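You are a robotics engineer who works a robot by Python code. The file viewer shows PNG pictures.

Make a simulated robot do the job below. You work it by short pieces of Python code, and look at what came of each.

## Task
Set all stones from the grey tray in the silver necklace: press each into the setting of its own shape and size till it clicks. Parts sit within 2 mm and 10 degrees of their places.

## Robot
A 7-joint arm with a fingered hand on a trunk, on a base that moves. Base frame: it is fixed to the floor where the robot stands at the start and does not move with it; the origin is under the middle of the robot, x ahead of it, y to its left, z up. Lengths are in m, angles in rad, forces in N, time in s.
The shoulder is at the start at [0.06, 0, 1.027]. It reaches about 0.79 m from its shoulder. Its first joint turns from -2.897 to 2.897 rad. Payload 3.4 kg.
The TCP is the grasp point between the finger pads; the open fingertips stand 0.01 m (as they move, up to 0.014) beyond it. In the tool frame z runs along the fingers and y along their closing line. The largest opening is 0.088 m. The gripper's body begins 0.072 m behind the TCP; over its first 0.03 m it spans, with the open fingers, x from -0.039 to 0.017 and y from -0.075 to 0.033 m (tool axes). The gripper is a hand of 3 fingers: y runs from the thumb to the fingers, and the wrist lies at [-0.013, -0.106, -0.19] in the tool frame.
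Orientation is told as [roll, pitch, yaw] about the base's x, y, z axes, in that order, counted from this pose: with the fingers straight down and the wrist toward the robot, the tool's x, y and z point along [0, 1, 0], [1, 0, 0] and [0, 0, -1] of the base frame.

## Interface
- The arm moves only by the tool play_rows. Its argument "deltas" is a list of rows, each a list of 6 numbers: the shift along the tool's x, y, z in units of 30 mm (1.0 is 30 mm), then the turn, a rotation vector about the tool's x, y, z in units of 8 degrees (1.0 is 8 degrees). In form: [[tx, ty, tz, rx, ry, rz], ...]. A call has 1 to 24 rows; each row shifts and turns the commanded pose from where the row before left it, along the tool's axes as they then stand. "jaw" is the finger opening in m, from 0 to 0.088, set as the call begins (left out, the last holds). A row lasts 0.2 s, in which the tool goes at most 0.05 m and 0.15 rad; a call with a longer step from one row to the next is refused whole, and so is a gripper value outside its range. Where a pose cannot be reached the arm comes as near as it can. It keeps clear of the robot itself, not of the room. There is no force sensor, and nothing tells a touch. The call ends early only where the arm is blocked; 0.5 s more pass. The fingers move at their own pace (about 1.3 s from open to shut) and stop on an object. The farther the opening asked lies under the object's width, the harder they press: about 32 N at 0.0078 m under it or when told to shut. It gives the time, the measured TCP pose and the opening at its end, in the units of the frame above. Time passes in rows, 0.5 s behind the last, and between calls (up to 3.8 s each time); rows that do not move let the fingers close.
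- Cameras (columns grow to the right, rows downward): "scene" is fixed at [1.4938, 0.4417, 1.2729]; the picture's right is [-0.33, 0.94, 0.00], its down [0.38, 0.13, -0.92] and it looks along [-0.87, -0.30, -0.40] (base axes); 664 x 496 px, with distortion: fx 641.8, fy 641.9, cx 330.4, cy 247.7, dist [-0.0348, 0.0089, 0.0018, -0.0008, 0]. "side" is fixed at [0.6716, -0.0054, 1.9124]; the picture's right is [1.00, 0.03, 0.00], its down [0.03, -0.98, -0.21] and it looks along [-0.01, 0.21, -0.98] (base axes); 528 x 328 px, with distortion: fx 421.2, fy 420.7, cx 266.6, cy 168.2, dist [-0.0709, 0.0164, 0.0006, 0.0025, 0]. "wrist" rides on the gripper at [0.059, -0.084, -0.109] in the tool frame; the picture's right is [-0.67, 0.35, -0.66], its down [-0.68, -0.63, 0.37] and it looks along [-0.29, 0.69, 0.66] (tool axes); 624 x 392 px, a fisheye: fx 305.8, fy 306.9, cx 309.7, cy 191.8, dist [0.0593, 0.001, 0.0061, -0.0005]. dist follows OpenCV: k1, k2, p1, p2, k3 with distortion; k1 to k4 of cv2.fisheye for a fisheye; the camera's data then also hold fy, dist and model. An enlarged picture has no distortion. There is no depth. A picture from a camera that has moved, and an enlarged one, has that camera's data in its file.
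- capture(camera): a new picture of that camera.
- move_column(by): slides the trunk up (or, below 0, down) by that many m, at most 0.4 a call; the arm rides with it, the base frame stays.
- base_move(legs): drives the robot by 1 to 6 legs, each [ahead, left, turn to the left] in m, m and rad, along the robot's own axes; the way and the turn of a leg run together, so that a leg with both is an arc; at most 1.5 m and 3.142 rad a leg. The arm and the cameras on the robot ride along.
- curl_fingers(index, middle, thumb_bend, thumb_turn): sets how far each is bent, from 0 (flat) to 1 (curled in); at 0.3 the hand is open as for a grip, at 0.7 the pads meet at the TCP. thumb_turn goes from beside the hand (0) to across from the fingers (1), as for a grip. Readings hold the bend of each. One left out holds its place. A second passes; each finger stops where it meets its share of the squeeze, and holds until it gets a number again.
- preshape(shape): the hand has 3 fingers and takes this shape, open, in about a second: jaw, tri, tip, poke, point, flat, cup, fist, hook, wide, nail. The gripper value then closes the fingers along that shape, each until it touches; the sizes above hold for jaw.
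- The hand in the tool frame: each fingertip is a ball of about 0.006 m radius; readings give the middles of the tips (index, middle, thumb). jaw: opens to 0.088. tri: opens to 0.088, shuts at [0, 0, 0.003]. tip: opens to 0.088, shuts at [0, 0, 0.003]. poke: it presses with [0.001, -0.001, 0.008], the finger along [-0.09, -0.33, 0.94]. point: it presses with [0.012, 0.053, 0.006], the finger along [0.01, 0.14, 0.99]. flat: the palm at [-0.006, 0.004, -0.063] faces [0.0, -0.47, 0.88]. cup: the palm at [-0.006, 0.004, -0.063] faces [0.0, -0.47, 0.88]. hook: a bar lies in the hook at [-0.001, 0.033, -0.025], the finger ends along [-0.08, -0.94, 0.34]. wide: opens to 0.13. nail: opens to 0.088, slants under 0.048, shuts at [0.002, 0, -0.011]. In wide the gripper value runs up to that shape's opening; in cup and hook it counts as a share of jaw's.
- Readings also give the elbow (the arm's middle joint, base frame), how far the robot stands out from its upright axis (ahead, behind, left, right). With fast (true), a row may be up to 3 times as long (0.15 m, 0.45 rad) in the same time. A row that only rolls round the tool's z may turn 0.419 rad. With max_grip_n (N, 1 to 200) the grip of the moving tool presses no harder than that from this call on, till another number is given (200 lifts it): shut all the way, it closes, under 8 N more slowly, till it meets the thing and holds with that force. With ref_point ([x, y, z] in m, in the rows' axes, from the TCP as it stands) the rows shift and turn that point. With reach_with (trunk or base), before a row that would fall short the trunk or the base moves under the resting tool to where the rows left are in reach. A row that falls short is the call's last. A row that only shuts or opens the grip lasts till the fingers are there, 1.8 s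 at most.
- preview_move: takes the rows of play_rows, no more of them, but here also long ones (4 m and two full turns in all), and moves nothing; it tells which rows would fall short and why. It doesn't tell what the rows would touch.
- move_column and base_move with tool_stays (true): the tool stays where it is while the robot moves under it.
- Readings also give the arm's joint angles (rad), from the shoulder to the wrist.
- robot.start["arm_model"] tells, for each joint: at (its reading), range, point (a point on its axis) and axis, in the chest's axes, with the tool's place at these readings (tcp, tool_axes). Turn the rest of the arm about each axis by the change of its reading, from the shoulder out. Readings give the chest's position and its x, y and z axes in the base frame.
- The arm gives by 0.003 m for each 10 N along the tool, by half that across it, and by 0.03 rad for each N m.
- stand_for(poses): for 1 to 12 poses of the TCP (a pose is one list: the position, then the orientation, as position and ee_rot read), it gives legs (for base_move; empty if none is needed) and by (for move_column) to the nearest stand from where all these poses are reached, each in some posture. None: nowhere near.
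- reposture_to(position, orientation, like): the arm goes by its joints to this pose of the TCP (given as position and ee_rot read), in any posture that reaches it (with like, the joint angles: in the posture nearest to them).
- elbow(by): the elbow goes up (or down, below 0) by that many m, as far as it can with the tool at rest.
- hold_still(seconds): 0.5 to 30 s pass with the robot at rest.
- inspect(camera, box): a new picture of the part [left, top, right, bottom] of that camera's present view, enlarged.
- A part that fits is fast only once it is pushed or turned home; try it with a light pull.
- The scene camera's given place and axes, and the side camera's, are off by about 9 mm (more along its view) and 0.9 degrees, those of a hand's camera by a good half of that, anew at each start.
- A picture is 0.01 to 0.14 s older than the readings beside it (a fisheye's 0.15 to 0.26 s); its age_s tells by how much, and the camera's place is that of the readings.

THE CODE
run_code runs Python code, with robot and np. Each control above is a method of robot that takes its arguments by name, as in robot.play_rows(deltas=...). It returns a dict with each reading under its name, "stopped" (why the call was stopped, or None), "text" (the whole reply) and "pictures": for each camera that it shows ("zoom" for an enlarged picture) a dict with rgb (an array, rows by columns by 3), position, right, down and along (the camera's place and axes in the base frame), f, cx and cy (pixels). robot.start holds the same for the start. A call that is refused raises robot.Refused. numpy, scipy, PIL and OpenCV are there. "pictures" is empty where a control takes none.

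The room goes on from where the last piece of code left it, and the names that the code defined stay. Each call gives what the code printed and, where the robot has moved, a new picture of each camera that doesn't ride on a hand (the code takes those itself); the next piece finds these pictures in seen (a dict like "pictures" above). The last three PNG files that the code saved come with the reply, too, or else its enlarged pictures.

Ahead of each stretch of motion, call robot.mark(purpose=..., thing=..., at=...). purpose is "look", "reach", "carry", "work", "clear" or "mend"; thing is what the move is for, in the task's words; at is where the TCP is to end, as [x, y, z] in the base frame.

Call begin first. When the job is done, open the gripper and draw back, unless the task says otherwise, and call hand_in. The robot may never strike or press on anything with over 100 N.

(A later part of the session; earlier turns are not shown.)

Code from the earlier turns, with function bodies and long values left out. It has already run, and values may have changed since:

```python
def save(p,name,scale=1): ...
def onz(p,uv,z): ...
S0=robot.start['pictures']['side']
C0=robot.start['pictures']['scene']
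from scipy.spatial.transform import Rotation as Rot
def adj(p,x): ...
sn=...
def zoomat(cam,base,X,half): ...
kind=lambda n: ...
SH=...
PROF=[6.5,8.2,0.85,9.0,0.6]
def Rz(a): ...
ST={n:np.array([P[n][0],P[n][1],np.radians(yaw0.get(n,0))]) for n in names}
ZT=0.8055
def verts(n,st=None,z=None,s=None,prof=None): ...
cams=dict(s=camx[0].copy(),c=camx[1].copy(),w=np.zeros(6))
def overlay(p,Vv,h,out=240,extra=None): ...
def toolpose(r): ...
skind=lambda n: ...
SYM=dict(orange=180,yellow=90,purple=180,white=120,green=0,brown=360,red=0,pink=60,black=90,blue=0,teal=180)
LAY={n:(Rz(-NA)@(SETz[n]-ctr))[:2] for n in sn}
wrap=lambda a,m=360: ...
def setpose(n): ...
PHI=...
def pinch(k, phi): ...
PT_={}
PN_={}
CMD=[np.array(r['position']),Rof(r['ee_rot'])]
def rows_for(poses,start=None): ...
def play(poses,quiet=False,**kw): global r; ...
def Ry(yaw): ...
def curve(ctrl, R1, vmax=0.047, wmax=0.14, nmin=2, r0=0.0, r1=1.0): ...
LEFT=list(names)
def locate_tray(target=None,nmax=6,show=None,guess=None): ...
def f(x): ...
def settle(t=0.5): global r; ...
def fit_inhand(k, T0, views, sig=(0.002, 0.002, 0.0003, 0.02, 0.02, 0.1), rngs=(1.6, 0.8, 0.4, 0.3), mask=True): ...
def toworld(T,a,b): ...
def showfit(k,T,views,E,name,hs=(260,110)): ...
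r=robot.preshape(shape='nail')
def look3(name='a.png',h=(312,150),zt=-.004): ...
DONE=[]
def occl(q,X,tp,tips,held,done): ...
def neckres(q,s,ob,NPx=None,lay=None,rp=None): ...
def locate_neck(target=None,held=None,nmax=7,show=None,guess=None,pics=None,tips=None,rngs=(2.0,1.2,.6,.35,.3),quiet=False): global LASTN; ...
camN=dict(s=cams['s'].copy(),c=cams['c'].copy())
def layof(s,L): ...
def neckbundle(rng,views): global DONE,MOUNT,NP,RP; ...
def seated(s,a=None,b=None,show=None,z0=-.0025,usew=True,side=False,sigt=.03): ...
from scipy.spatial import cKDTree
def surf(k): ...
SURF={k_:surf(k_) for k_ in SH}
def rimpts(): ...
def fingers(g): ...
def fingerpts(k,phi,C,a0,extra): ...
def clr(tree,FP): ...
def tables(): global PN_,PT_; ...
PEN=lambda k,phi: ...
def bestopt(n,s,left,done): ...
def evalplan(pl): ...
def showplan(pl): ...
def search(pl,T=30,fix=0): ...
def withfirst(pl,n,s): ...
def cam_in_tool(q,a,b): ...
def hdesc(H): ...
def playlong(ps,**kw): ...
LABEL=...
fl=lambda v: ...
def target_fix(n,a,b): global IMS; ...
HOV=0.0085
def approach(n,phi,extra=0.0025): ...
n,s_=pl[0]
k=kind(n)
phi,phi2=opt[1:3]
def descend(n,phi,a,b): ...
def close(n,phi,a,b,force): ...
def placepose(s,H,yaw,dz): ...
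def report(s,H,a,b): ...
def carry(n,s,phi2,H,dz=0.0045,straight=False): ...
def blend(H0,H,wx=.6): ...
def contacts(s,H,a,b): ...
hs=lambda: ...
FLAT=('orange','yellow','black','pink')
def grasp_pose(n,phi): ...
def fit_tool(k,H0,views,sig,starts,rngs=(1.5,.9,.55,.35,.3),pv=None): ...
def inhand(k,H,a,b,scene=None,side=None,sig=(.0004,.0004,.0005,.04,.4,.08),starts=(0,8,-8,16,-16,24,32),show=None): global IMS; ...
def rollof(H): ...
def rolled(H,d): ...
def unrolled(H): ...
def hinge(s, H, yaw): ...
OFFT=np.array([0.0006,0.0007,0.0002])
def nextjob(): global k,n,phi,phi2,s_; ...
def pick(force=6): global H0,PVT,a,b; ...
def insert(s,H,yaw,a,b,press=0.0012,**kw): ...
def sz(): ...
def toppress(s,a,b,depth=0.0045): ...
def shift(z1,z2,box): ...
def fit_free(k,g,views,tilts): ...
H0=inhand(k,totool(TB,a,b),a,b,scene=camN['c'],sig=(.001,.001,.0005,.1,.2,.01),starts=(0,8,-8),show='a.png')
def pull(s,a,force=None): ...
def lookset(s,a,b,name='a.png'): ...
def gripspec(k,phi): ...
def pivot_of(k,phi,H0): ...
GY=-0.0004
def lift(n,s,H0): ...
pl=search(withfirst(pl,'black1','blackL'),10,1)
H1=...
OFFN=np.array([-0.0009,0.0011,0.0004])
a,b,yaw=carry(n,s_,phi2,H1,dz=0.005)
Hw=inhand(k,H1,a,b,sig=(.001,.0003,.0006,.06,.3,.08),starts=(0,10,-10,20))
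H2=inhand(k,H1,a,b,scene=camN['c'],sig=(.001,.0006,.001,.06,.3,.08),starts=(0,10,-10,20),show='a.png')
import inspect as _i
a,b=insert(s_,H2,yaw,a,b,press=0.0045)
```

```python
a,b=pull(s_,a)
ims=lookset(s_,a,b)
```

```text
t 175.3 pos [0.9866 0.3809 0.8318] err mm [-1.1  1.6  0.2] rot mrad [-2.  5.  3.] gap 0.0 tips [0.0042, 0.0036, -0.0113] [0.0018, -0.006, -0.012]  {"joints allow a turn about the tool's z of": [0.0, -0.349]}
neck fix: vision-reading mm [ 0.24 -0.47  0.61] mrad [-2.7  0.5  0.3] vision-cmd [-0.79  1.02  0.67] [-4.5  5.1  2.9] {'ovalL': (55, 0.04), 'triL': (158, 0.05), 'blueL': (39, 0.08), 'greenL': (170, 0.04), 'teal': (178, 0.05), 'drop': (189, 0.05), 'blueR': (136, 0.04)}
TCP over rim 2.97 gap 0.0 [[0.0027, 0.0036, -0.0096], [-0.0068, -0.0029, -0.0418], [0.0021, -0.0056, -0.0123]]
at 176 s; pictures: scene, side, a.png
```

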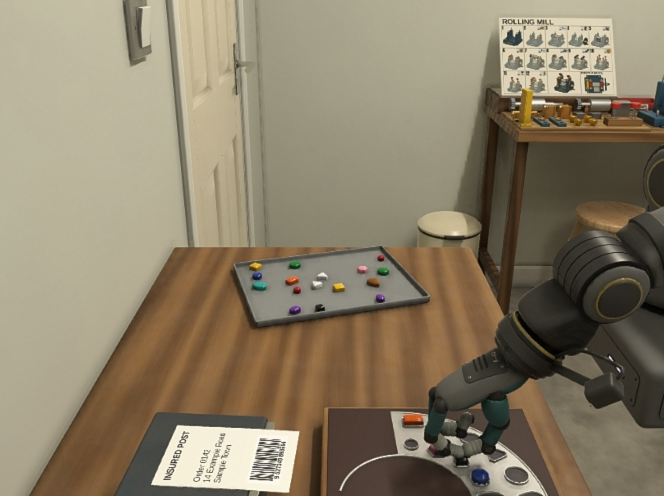

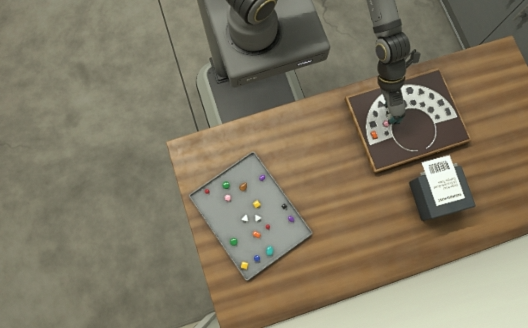

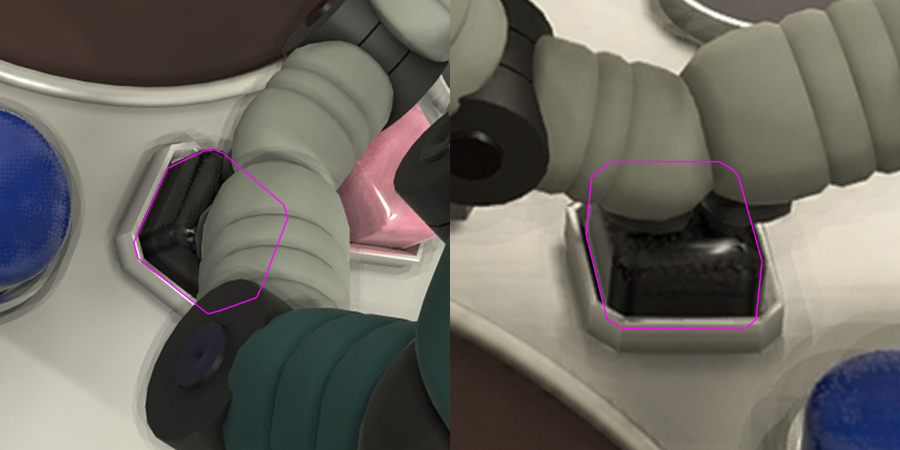

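```python
DONE.append('blackL')
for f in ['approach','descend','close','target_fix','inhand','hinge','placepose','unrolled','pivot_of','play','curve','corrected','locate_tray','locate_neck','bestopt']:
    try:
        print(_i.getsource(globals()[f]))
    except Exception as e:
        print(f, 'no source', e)
```

```text
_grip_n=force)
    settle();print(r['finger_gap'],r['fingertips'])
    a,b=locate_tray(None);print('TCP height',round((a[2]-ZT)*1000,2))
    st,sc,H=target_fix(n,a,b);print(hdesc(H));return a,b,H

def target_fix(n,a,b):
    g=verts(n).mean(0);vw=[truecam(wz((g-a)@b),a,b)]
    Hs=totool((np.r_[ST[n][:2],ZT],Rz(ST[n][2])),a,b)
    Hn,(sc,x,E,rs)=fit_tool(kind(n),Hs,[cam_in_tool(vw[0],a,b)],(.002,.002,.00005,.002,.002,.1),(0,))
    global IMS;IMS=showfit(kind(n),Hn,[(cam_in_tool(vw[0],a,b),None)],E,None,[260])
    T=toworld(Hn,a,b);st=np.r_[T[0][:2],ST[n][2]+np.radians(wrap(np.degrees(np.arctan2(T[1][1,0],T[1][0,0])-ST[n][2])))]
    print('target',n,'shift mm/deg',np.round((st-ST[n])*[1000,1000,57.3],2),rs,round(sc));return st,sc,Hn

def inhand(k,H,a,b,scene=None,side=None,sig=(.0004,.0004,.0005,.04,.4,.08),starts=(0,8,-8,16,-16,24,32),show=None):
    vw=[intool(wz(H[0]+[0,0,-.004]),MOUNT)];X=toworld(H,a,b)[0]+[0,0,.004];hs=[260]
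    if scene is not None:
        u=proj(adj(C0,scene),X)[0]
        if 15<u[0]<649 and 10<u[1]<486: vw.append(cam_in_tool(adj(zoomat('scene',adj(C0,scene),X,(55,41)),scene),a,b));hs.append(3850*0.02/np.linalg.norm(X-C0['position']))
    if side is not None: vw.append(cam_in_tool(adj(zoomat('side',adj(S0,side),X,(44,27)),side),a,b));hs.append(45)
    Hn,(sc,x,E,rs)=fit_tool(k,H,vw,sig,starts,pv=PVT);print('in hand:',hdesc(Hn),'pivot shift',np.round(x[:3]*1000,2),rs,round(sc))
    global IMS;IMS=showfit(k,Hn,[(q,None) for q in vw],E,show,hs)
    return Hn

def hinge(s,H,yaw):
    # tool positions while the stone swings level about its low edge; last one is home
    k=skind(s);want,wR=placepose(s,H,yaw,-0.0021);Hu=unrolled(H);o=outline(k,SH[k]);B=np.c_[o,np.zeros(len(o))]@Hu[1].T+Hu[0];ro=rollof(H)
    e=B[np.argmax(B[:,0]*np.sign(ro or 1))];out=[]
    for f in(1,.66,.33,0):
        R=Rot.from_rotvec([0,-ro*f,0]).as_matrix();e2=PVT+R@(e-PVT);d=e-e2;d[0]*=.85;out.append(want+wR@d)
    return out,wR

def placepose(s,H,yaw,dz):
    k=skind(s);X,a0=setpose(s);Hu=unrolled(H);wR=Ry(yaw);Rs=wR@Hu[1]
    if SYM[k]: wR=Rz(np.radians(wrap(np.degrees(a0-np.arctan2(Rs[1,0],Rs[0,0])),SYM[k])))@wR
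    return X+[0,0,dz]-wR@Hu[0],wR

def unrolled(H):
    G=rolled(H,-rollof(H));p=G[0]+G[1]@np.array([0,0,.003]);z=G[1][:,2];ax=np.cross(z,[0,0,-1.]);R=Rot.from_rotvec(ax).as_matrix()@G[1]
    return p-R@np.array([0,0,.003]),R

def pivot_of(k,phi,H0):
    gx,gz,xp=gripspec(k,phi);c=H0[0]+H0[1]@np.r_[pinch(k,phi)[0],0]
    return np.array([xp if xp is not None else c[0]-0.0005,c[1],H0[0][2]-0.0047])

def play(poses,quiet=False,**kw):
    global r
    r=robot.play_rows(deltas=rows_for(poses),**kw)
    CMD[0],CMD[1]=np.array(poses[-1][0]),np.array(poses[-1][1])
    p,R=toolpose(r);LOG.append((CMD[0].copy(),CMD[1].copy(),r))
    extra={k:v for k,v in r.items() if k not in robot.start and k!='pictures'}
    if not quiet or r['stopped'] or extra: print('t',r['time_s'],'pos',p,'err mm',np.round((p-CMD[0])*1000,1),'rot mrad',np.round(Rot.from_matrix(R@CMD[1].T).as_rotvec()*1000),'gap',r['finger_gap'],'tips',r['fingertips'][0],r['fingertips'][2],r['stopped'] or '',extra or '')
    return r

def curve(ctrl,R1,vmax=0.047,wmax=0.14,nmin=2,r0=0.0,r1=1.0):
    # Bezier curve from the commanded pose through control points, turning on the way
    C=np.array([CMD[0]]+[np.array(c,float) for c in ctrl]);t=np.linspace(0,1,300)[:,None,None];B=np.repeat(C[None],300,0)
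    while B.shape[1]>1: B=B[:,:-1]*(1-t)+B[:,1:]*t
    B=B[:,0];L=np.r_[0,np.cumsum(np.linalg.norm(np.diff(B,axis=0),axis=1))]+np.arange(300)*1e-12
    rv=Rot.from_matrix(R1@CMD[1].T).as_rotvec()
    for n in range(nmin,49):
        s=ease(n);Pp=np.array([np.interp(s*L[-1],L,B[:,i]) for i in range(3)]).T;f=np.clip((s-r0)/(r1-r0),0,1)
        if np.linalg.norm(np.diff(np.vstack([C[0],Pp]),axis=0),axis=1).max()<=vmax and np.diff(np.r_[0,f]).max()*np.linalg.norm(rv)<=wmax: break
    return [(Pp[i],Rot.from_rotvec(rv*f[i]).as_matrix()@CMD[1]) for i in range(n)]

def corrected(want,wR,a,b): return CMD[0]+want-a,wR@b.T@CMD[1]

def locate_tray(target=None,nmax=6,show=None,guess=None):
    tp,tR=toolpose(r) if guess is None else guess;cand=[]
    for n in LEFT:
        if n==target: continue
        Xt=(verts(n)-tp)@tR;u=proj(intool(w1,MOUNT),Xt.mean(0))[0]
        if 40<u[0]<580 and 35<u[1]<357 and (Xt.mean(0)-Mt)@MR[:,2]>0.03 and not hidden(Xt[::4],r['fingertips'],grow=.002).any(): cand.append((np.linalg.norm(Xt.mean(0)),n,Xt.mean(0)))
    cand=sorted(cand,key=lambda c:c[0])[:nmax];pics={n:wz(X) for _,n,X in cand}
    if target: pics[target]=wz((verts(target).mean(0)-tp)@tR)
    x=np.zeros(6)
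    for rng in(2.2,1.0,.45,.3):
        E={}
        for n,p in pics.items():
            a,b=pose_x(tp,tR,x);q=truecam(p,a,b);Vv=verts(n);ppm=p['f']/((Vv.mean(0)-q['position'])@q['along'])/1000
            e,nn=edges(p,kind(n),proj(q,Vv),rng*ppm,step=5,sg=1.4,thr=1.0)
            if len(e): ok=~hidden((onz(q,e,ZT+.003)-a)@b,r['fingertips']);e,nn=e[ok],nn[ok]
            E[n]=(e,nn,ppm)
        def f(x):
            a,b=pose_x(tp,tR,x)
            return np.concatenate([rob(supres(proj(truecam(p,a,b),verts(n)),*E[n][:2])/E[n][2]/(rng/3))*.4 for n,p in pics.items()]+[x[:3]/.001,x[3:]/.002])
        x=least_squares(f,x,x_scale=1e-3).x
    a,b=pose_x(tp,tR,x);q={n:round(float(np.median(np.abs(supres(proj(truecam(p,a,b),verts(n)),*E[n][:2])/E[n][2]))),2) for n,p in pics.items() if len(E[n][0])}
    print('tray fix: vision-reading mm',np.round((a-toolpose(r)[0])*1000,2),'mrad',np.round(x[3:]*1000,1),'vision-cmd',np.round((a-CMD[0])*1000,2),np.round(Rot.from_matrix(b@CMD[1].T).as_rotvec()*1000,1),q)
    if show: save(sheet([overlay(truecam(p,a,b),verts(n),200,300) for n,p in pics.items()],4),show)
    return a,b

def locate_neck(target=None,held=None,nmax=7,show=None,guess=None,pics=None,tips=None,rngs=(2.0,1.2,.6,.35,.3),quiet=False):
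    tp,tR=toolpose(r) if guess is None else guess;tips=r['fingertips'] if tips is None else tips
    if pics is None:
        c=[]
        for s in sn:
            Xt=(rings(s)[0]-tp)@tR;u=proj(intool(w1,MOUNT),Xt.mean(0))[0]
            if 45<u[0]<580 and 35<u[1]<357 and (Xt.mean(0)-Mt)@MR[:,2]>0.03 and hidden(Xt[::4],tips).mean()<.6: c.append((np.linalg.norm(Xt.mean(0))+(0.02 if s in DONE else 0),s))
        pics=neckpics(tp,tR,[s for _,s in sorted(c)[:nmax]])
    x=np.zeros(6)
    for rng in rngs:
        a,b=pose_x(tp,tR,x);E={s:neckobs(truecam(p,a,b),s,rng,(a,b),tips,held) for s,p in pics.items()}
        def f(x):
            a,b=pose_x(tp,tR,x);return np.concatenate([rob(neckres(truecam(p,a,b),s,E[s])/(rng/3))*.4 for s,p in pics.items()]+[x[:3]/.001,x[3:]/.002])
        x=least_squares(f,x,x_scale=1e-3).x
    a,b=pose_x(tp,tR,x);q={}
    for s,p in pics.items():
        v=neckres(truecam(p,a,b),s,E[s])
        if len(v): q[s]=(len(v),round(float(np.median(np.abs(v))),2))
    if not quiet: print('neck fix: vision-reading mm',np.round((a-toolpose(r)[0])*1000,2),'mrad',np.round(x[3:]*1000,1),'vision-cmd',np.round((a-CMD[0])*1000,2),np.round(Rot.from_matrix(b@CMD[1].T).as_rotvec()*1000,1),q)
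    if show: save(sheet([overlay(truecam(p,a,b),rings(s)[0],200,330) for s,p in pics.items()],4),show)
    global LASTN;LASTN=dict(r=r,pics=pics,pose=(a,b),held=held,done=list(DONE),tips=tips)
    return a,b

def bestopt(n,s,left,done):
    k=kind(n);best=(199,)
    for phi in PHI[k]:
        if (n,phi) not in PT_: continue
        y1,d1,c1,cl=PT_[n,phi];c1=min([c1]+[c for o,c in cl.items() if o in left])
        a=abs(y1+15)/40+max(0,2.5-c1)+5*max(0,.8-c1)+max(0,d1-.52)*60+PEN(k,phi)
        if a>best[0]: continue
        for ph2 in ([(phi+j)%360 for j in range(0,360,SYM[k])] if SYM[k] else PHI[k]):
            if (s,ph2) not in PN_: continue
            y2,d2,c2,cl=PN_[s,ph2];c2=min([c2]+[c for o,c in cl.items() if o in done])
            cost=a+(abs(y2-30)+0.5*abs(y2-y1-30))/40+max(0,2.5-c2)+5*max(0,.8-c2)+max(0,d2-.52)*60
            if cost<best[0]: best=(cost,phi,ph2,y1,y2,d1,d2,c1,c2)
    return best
at 176 s; pictures: none, as the robot has not moved
```

```python
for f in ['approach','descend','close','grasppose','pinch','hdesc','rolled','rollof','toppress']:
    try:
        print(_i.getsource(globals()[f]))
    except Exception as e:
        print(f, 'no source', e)
print(SH); print(SYM); print({k_:np.round(v,4) for k_,v in ST.items() if k_ in LEFT})
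nextjob()
```

```text
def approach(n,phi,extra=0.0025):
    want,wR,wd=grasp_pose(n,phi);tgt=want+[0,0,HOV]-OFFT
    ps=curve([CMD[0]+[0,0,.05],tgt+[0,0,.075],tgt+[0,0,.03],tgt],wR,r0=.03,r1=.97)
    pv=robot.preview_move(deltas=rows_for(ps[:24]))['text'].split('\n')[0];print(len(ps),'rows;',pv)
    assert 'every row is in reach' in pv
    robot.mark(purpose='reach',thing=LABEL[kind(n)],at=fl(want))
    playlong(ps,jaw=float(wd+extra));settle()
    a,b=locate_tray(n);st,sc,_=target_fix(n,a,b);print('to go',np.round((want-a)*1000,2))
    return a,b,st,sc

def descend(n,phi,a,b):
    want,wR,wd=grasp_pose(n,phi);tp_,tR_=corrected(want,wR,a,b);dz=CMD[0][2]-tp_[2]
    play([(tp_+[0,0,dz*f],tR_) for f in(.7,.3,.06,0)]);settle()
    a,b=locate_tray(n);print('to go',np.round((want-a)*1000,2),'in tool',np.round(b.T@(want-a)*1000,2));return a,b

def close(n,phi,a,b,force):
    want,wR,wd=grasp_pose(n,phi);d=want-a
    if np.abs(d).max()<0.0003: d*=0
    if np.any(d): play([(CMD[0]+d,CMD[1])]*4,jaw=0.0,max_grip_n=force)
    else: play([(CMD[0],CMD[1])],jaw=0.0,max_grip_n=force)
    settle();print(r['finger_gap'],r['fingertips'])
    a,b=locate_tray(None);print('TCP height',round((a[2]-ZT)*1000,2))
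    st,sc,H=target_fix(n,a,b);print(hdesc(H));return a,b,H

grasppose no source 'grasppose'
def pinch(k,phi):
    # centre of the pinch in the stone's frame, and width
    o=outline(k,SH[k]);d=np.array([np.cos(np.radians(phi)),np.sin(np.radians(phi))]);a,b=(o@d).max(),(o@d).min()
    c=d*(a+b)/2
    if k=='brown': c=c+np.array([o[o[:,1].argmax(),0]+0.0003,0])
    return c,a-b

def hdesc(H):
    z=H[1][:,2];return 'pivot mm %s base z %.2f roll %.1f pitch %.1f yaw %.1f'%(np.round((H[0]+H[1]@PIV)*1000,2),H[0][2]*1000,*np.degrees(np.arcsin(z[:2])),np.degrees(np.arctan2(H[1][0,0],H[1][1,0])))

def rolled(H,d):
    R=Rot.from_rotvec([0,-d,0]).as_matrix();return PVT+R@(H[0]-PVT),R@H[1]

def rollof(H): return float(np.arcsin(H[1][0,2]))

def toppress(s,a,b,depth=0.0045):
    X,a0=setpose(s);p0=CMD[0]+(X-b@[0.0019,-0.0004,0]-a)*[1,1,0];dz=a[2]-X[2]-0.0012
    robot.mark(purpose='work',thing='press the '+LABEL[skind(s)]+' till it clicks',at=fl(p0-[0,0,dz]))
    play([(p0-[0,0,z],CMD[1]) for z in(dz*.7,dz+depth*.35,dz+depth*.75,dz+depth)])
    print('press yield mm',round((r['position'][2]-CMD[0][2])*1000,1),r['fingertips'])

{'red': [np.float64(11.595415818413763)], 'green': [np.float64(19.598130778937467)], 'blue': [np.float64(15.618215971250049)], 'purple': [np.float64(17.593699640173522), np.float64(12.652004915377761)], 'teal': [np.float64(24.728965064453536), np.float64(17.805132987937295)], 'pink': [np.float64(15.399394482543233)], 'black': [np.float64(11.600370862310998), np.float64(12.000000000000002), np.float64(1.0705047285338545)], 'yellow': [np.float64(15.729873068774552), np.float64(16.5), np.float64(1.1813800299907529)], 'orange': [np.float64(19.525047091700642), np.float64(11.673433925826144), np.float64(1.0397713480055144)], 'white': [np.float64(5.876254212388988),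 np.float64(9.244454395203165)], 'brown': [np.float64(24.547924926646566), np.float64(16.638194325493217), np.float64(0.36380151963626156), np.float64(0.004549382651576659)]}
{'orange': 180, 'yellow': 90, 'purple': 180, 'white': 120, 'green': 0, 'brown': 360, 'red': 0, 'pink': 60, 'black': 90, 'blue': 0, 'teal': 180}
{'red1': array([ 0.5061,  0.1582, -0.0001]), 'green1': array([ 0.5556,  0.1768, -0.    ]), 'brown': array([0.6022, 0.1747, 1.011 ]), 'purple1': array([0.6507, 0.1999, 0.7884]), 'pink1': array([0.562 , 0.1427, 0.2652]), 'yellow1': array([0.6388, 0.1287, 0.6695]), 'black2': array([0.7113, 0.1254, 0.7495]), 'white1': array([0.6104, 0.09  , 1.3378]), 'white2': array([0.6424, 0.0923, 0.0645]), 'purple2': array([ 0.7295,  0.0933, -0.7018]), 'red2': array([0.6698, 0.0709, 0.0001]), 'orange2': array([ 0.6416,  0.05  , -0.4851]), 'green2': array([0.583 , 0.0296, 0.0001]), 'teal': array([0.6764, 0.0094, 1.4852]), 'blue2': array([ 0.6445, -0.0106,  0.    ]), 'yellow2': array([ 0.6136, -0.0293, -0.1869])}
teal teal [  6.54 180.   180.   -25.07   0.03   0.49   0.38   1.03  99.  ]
at 176 s; pictures: none, as the robot has not moved
```

```python
print(HOV, PHI['teal'])
for ph in PHI['teal']:
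    if ('teal',ph) in PT_:
        y1,d1,c1,cl=PT_['teal',ph];print(ph,round(y1,1),round(d1,3),round(c1,2),{o:round(c,1) for o,c in cl.items() if o in LEFT and c<8})
for ph in range(0,360,45):
    if ('teal',ph) in PN_:
        y1,d1,c1,cl=PN_['teal',ph];print('N',ph,round(y1,1),round(d1,3),round(c1,2),{o:round(c,1) for o,c in cl.items() if c<8})
X=verts('teal').mean(0)
p1=adj(zoomat('scene',adj(C0,cams['c']),X,(110,82)),cams['c']);p2=adj(zoomat('side',adj(S0,cams['s']),X,(88,55)),cams['s'])
save(np.hstack([overlay(p1,verts('teal'),200,500),overlay(p2,verts('teal'),120,500)]),'a.png')
```

```text
0.0085 [0, 90, 180, 270]
180 -25.1 0.487 1.03 {}
N 90 -90.0 0.529 99 {'blueL': -0.9, 'blueR': -1.7}
N 180 0.0 0.379 99 {'drop': -2.1}
N 270 90.0 0.397 99 {'blueL': -1.7, 'blueR': -0.9}
at 176 s; pictures: a.png
```

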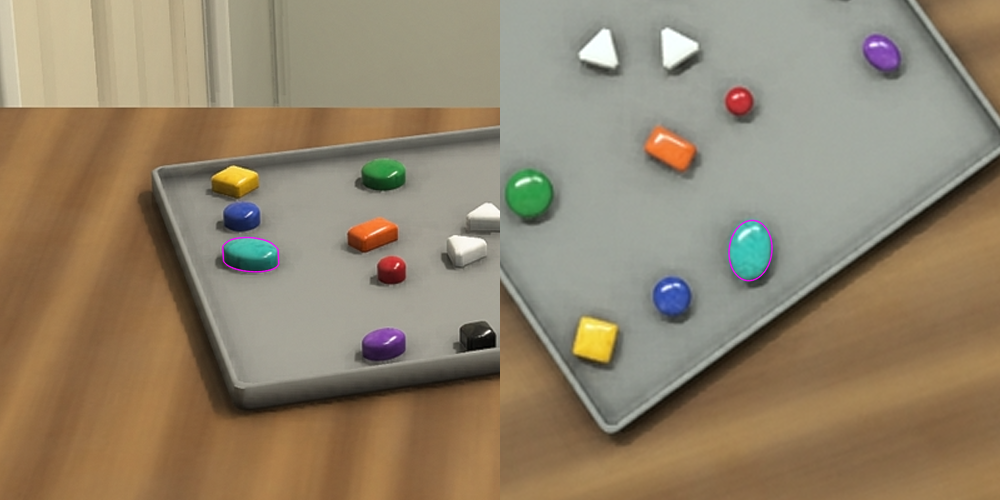

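```python
ok=pick()
print(ok)
```

```text
16 rows; every row is in reach
t 180.4 pos [0.676  0.009  0.8114] err mm [1.1 0.6 0.2] rot mrad [ 1. -2.  5.] gap 0.0258 tips [0.0008, 0.0192, -0.0099] [0.0011, -0.0206, -0.0109]  {"joints allow a turn about the tool's z of": [1.222, -1.222]}
tray fix: vision-reading mm [-0.91  0.8   0.97] mrad [-2.1  1.1 -2.1] vision-cmd [0.38 1.29 0.78] [-1.1  1.   3.3] {'orange2': 0.04, 'green2': 0.05, 'purple2': 0.05, 'teal': 0.03}
target teal shift mm/deg [ 0.06 -0.   -0.39] [(202, 0.02)] 185
to go [ 0.22 -0.59 -9.08]
t 182.1 pos [0.6751 0.0082 0.8029] err mm [-0.1  0.4  0.8] rot mrad [-2.  2.  7.] gap 0.0259 tips [0.0008, 0.0192, -0.0099] [0.0011, -0.0206, -0.0109]  {"joints allow a turn about the tool's z of": [1.047, -1.222]}
tray fix: vision-reading mm [-0.64  0.35  0.94] mrad [-2.4  1.1 -1.8] vision-cmd [-0.32  0.82  1.43] [-4.4  3.2  4.7] {'green2': 0.05, 'purple2': 0.06, 'teal': 0.02}
to go [ 0.7   0.47 -0.65] in tool [ 0.66 -0.53  0.65]
target teal shift mm/deg [-0.03  0.03 -0.15] [(215, 0.02)] 199
t 183.8 pos [0.676  0.0085 0.8034] err mm [0.1 0.2 1.9] rot mrad [-4.  2.  7.] gap 0.0202 tips [0.0013, 0.0152, -0.0114] [0.001, -0.0163, -0.0117]  {"joints allow a turn about the tool's z of": [1.047, -1.222]}
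0.0196 [[0.0022, 0.0155, -0.0098], [-0.007, -0.003, -0.0473], [0.0011, -0.017, -0.0109]]
tray fix: vision-reading mm [-0.09  0.52 -0.01] mrad [-1.  -0.4 -1.6] vision-cmd [0.05 0.6  2.13] [-5.   1.9  4.9] {'orange2': 0.05, 'green2': 0.05, 'purple2': 0.06}
TCP height -1.2
target teal shift mm/deg [-0.02 -0.23 -0.34] [(173, 0.02)] 159
pivot mm [ 0.51 -0.33 -5.71] base z -1.21 roll -0.0 pitch 0.2 yaw 179.4
True
at 184 s; pictures: scene, side, b.png
```

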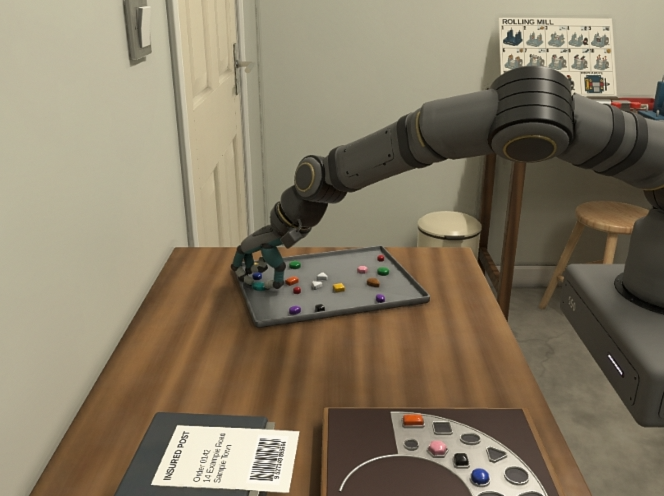

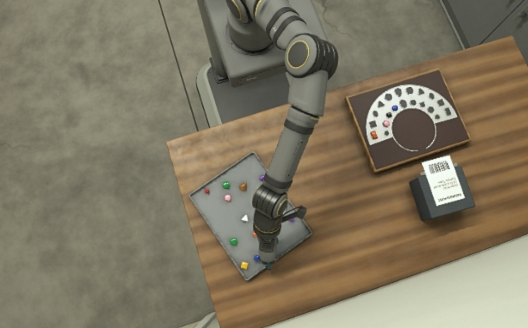

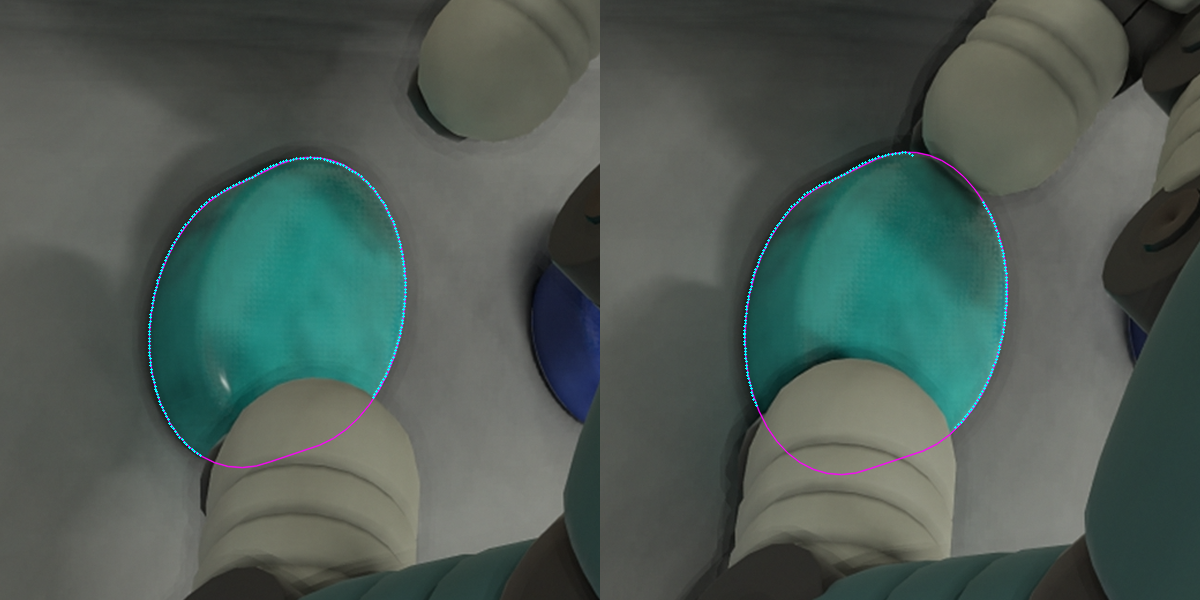

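```python
LEFT.remove(n)
a,b=lift(n,s_,H0)
H1=inhand(k,H0,a,b,scene=cams['c'],sig=(.001,.001,.001,.1,.4,.08),starts=(0,10,-10,20),show='a.png')
```

```text
t 185.5 pos [0.6769 0.0089 0.8172] err mm [1.  0.6 0.7] rot mrad [-2.  2.  7.] gap 0.0185 tips [0.0022, 0.0155, -0.0098] [0.0024, -0.0167, -0.011]  {"joints allow a turn about the tool's z of": [1.047, -1.222]}
0.0185 [[0.0022, 0.0155, -0.0098], [-0.0065, -0.0014, -0.0489], [0.0024, -0.0167, -0.011]]
tray fix: vision-reading mm [-0.75  0.4   0.21] mrad [-0.8  0.6 -1.6] vision-cmd [0.09 0.97 0.85] [-2.8  2.7  4.9] {'orange2': 0.06, 'green2': 0.05, 'purple2': 0.06}
in hand: pivot mm [ 1.04 -0.55 -5.38] base z -0.88 roll -0.1 pitch 0.5 yaw -179.1 pivot shift [ 0.52 -0.2   0.33] [(154, 0.02), (56, 0.06)] 180
at 186 s; pictures: scene, side, a.png
```

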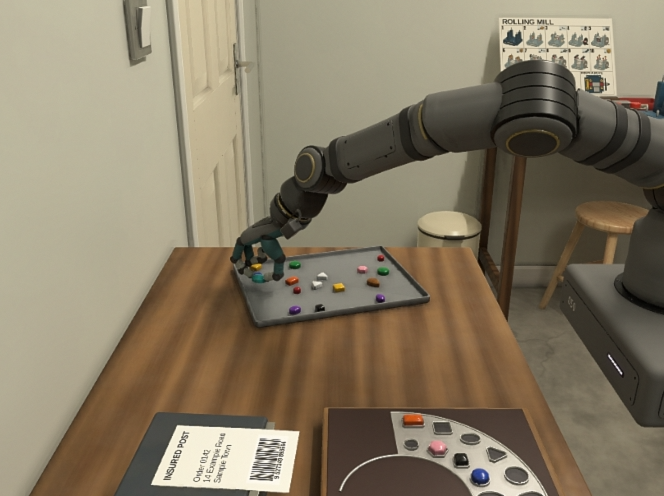

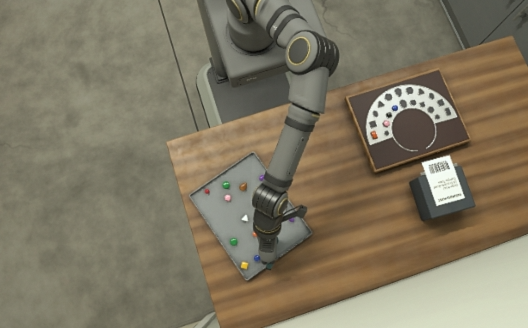

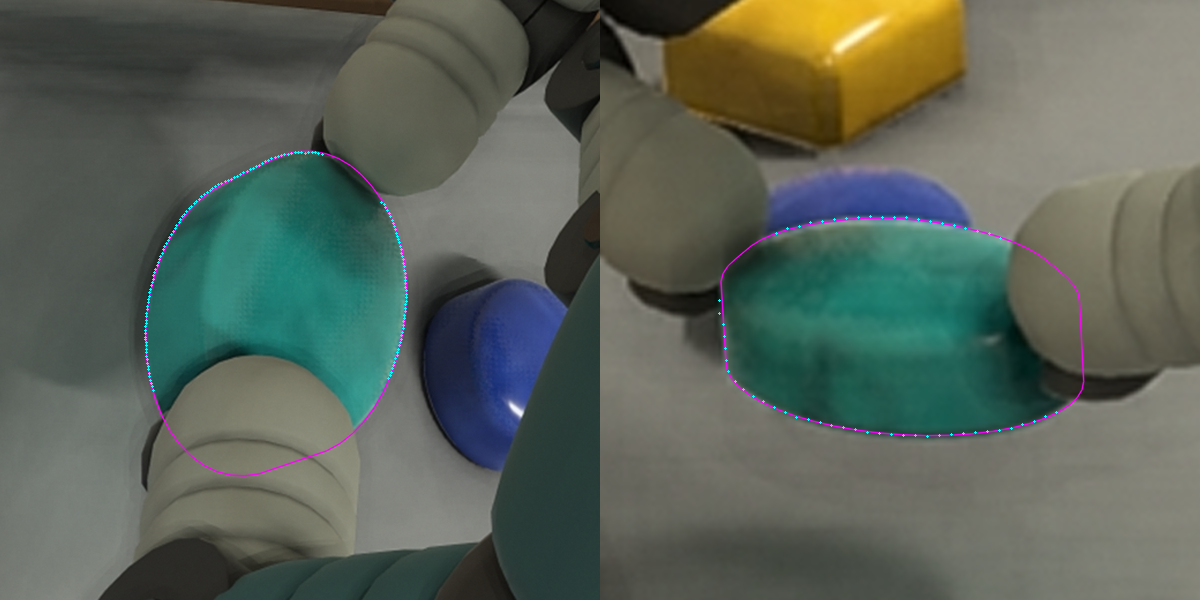

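```python
a,b,yaw=carry(n,s_,phi2,H1,dz=0.005)
H2=inhand(k,H1,a,b,scene=camN['c'],sig=(.001,.0003,.001,.06,.3,.08),starts=(0,8,-8,16),show='a.png')
report(s_,H2,a,b)
```

```text
17 rows; every row is in reach
t 191.4 pos [1.0273 0.4143 0.833 ] err mm [-0.8  1.2 -0.1] rot mrad [-1.  4. -1.] gap 0.0 tips [0.0037, 0.004, -0.0097] [0.0003, -0.0057, -0.0126]  {"joints allow a turn about the tool's z of": [2.443, -0.698]}
neck fix: vision-reading mm [-1.68 -0.33  0.17] mrad [-0.4 -2.1  3.2] vision-cmd [-1.1   0.8   0.71] [-1.8  1.6  1.8] {'teal': (52, 0.02), 'blueR': (136, 0.04), 'drop': (172, 0.06), 'greenR': (168, 0.04), 'greenL': (165, 0.03), 'blackR': (109, 0.05), 'triR': (137, 0.04)}
gap 0.0 joints [-1.861, 0.836, -1.056, 1.948, 0.346, 0.387, 0.822]
in hand: pivot mm [ 0.73 -0.51 -5.59] base z -1.13 roll 7.2 pitch -0.0 yaw -179.6 pivot shift [-0.23  0.02 -0.34] [(2, 0.16)] 1
stone vs teal (tool x,y; height) mm [-0.57  0.27  5.61] yaw -0.4
at 192 s; pictures: scene, side, a.png
```

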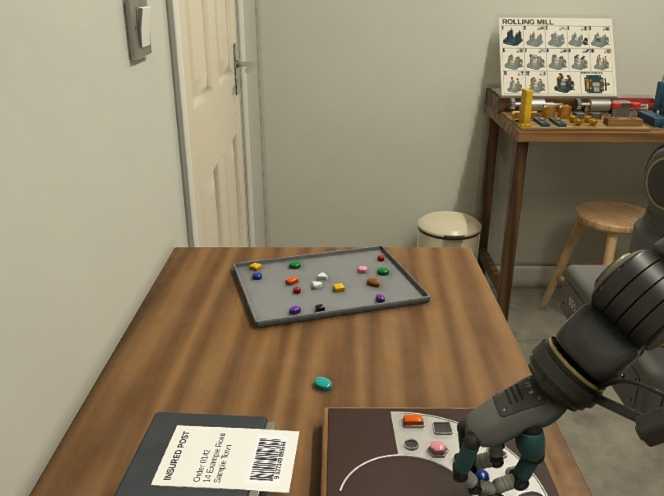

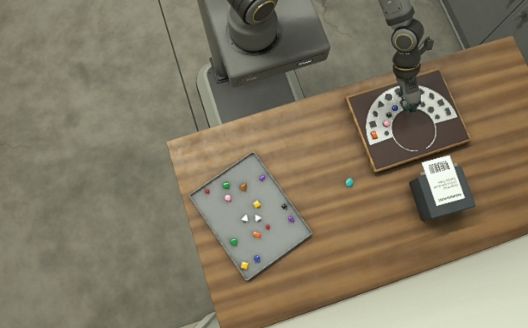

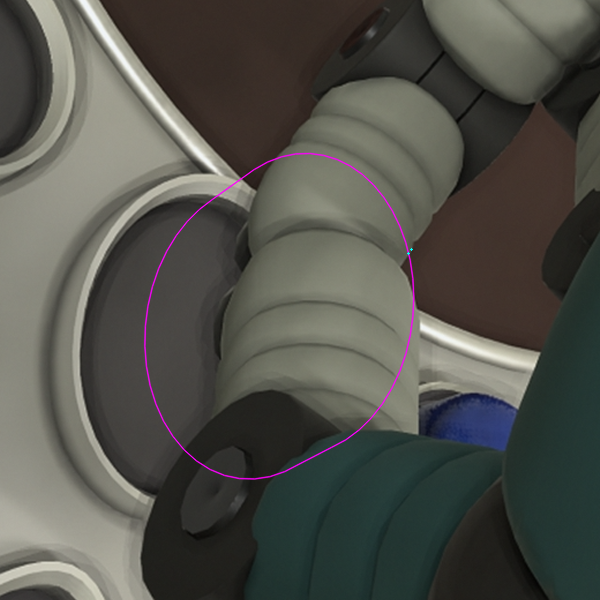

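```python
qc=adj(C0,cams['c']);qs=adj(S0,cams['s'])
Xc=onz(qc,np.array([[322.5,384.]]),ZT+.002)[0];Xs=onz(qs,np.array([[349.5,182.]]),ZT+.002)[0];print(Xc,Xs)
p1=adj(zoomat('scene',qc,Xc,(55,41)),cams['c']);p2=adj(zoomat('side',qs,Xc,(44,27)),cams['s'])
save(np.hstack([overlay(p1,Xc+verts('teal')-verts('teal').mean(0),140,500),overlay(p2,Xc+verts('teal')-verts('teal').mean(0),60,500)]),'a.png')
```

```text
[0.886  0.1974 0.8068] [0.883  0.1961 0.8068]
at 192 s; pictures: a.png
```

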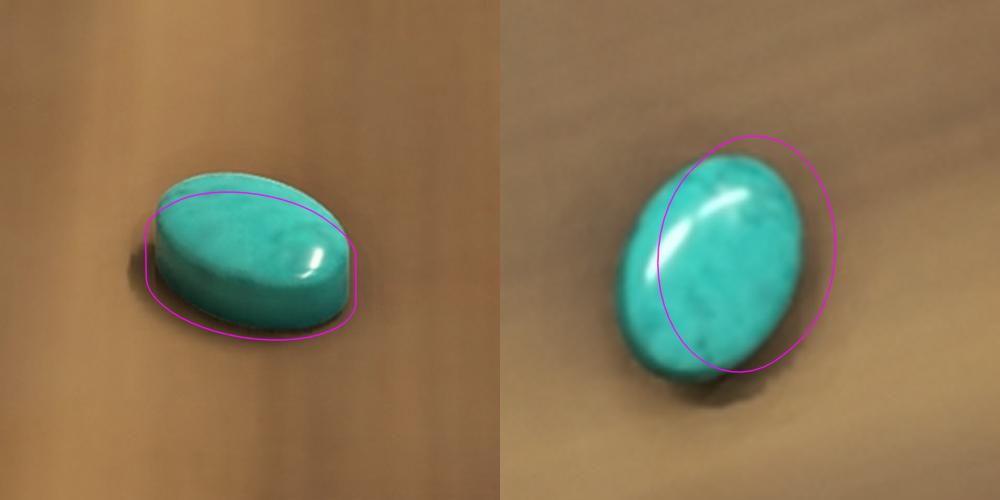

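```python
print(PROF)
camM={kk:(cams[kk]+camN[kk])/2 for kk in 'cs'}
v=[adj(zoomat('scene',qc,Xc,(55,41)),camM['c']),adj(zoomat('side',qs,Xc,(44,27)),camM['s'])]
for name,R_0,z0 in(('up',Rz(1.2),0),('down',Rz(1.2)@np.diag([1.,-1,-1]),.0085)):
    T,x,rs,E=fit_inhand('teal',(np.array([.8825,.196,ZT-.003+z0]),R_0),[(q,None) for q in v],sig=(.003,.003,.003,.05,.05,.4),rngs=(3,2,1.4,.9,.5,.3,.3))
    print(name,T[0],np.round(np.degrees(Rot.from_matrix(T[1]).as_euler('xyz')),1),rs)
    if name=='up': Tt=T;showfit('teal',T,[(q,None) for q in v],E,'a.png',[120,50])
TN={s:cKDTree(SURF[skind(s)]@Rz(setpose(s)[1]).T+np.r_[setpose(s)[0][:2],0]) for s in sn}
X,a0=setpose('teal')
for ph in(90,270):
    for ex in(-3.5,):
        FP=fingerpts('teal',ph,X,a0,ex);d=(TN['blueL'].query(FP[0])[0]-FP[1])*1000;j=d.argmin();print(ph,ex,round(d.min(),2),np.round((FP[0][j]-[*X[:2],0])*1000,1),FP[1][j])
print(SURF['blue'][:,2].min(),SURF['blue'][:,2].max(),{s:np.round(LAY[s]*1000,1) for s in sn})
```

```text
[np.float64(5.7293158434581635), np.float64(6.872018001268748), np.float64(0.9006990331928475), np.float64(7.731522915625194), np.float64(0.7260455839737936)]
up [0.8824 0.1965 0.8011] [ 0.3  0.3 67.9] [(108, 0.01), (52, 0.11)]
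down [0.8825 0.1964 0.8071] [-179.3    0.5   68.3] [(108, 0.09), (52, 0.11)]
90 -3.5 -0.89 [-20.   -7.4  12.1] 0.0057
270 -3.5 -1.75 [-19.3  -7.1  11.5] 0.0064
0.002 0.008 {'rectL': array([-109.4,    0. ]), 'sqL': array([-100.3,   29.5]), 'ovalL': array([-83.6,  55.2]), 'triL': array([-60.3,  75.5]), 'greenL': array([-31.4,  88.7]), 'drop': array([-0. , 93.3]), 'greenR': array([31.4, 88.7]), 'triR': array([60.3, 75.5]), 'ovalR': array([83.6, 55.2]), 'sqR': array([100.3,  29.5]), 'rectR': array([109.4,   0. ]), 'redL': array([-74.9,  -5.5]), 'hexL': array([-66.3,  19.4]), 'blackL': array([-49.7,  39.8]), 'blueL': array([-27.2,  53.3]), 'teal': array([ 0. , 58.4]), 'blueR': array([27.2, 53.3]), 'blackR': array([49.7, 39.8]), 'hexR': array([66.3, 19.4]), 'redR': array([74.9, -5.5])}
at 192 s; pictures: a.png
```

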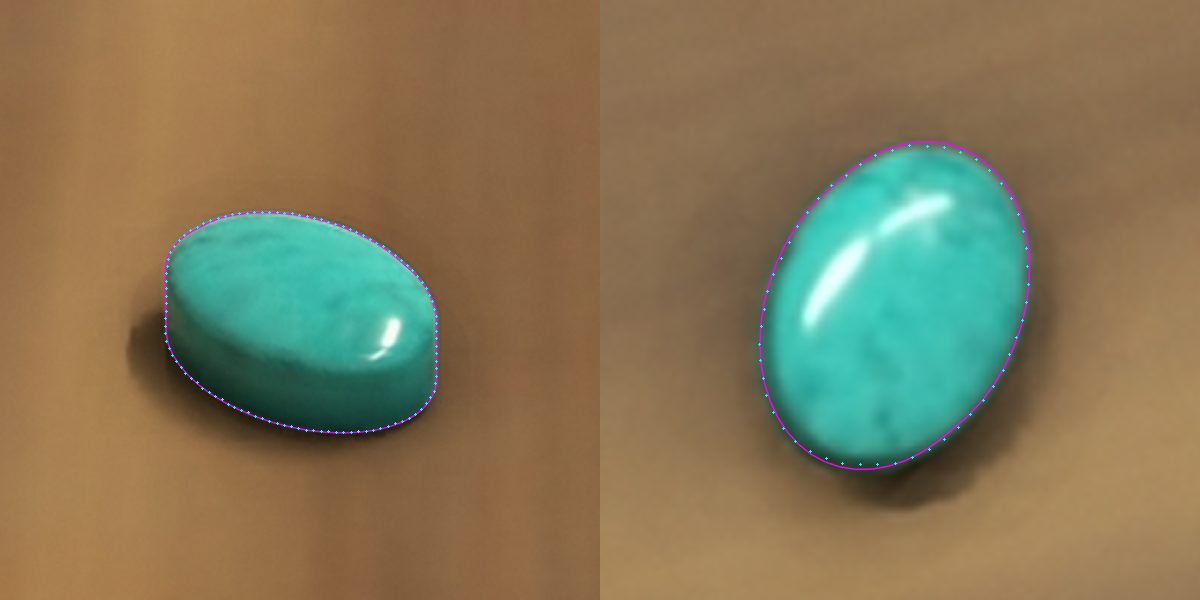

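```python
TILT=0.0
def Rx(d): return Rot.from_rotvec([np.radians(d),0,0]).as_matrix()
def flat(H): return Rx(TILT)@H[0],Rx(TILT)@H[1]
GOV=None
_gs0=gripspec
def gripspec(k,phi):
    return GOV if GOV else _gs0(k,phi)
def grasp_pose(n,phi):
    k=kind(n);c,wd=pinch(k,phi);wR=Ry(np.degrees(ST[n][2])+phi)@Rx(TILT);gx,gz,_=gripspec(k,phi)
    return np.r_[ST[n][:2]+Rz(ST[n][2])[:2,:2]@c,ZT+.004]-wR@[gx,GY,gz-.004],wR,wd
def placepose(s,H,yaw,dz):
    k=skind(s);X,a0=setpose(s);Hu=unrolled(flat(H));wR=Ry(yaw);Rs=wR@Hu[1]
    if SYM[k]: wR=Rz(np.radians(wrap(np.degrees(a0-np.arctan2(Rs[1,0],Rs[0,0])),SYM[k])))@wR
    return X+[0,0,dz]-wR@Hu[0],wR@Rx(TILT)
def report(s,H,a,b):
    k=skind(s);X,a0=setpose(s);T=toworld(unrolled(flat(H)),a,b@Rx(-TILT));d=b.T@(T[0]-X);yw=wrap(np.degrees(np.arctan2(T[1][1,0],T[1][0,0])-a0),SYM[k]) if SYM[k] else 0
    d=(b@Rx(-TILT)).T@(T[0]-X)
    print('stone vs',s,'(tool x,y; height) mm',np.round([d[0]*1000,d[1]*1000,(T[0]-X)[2]*1000],2),'yaw',round(yw,1));return d,yw
ZT0=ZT;LEFT0=list(LEFT)
ZT=float(Tt[0][2]);LEFT=['teal'];ST['teal']=np.r_[Tt[0][:2],np.arctan2(Tt[1][1,0],Tt[1][0,0])]
TILT=3.5;GOV=(0.0,-0.0014,None);phi=270;phi2=270
want,wR,wd=grasp_pose(n,phi);tgt=want+[0,0,HOV]-(OFFT+OFFN)/2
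ps=curve([CMD[0]+[0,0,.05],tgt+[0,0,.10],tgt+[0,0,.03],tgt],wR,r0=.03,r1=.97)
pv=robot.preview_move(deltas=rows_for(ps[:24]))['text'].split('\n')[0];print(len(ps),'rows;',pv,want,wd)
print(np.round([p for p,_ in ps],3))
```

```text
10 rows; every row is in reach [0.8825 0.1964 0.7997] 0.017805132987937296
[[1.026 0.41  0.843]
 [1.013 0.391 0.858]
 [0.991 0.358 0.87 ]
 [0.967 0.322 0.875]
 [0.943 0.287 0.876]
 [0.92  0.251 0.871]
 [0.898 0.219 0.856]
 [0.886 0.2   0.834]
 [0.883 0.196 0.815]
 [0.883 0.196 0.808]]
at 192 s; pictures: scene, side
```

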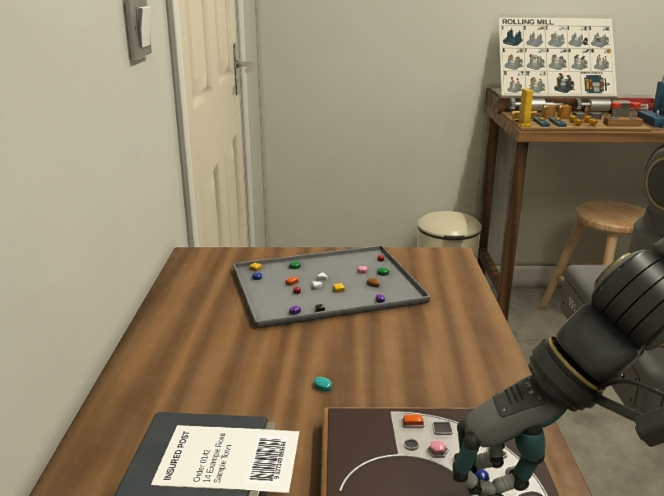

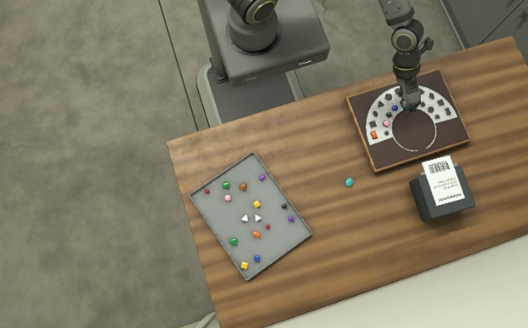

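```python
robot.mark(purpose='mend',thing='teal stone that slipped onto the table',at=fl(want))
playlong(ps,jaw=float(wd+.0035));settle()
a,b=locate_tray(n);st,sc,_=target_fix(n,a,b);print('to go',np.round((want-a)*1000,2))
zw_,zq=look3('a.png')
save(IMS[0],'b.png')
```

```text
t 195.2 pos [0.8831 0.1977 0.8071] err mm [ 0.4  2.2 -0.8] rot mrad [-3.  3. -4.] gap 0.0212 tips [0.002, 0.0174, -0.0102] [0.0016, -0.0167, -0.0115]  {"joints allow a turn about the tool's z of": [2.967, -1.571]}
tray fix: vision-reading mm [-0.88 -0.69  1.13] mrad [-0.1 -0.1  0.1] vision-cmd [-0.93  1.36 -0.06] [-3.1  3.2 -3.9] {'teal': 0.02}
target teal shift mm/deg [ 0.01 -0.02  0.  ] [(191, 0.02)] 174
to go [ 0.78 -0.46 -8.14]
at 196 s; pictures: scene, side, a.png, b.png
```

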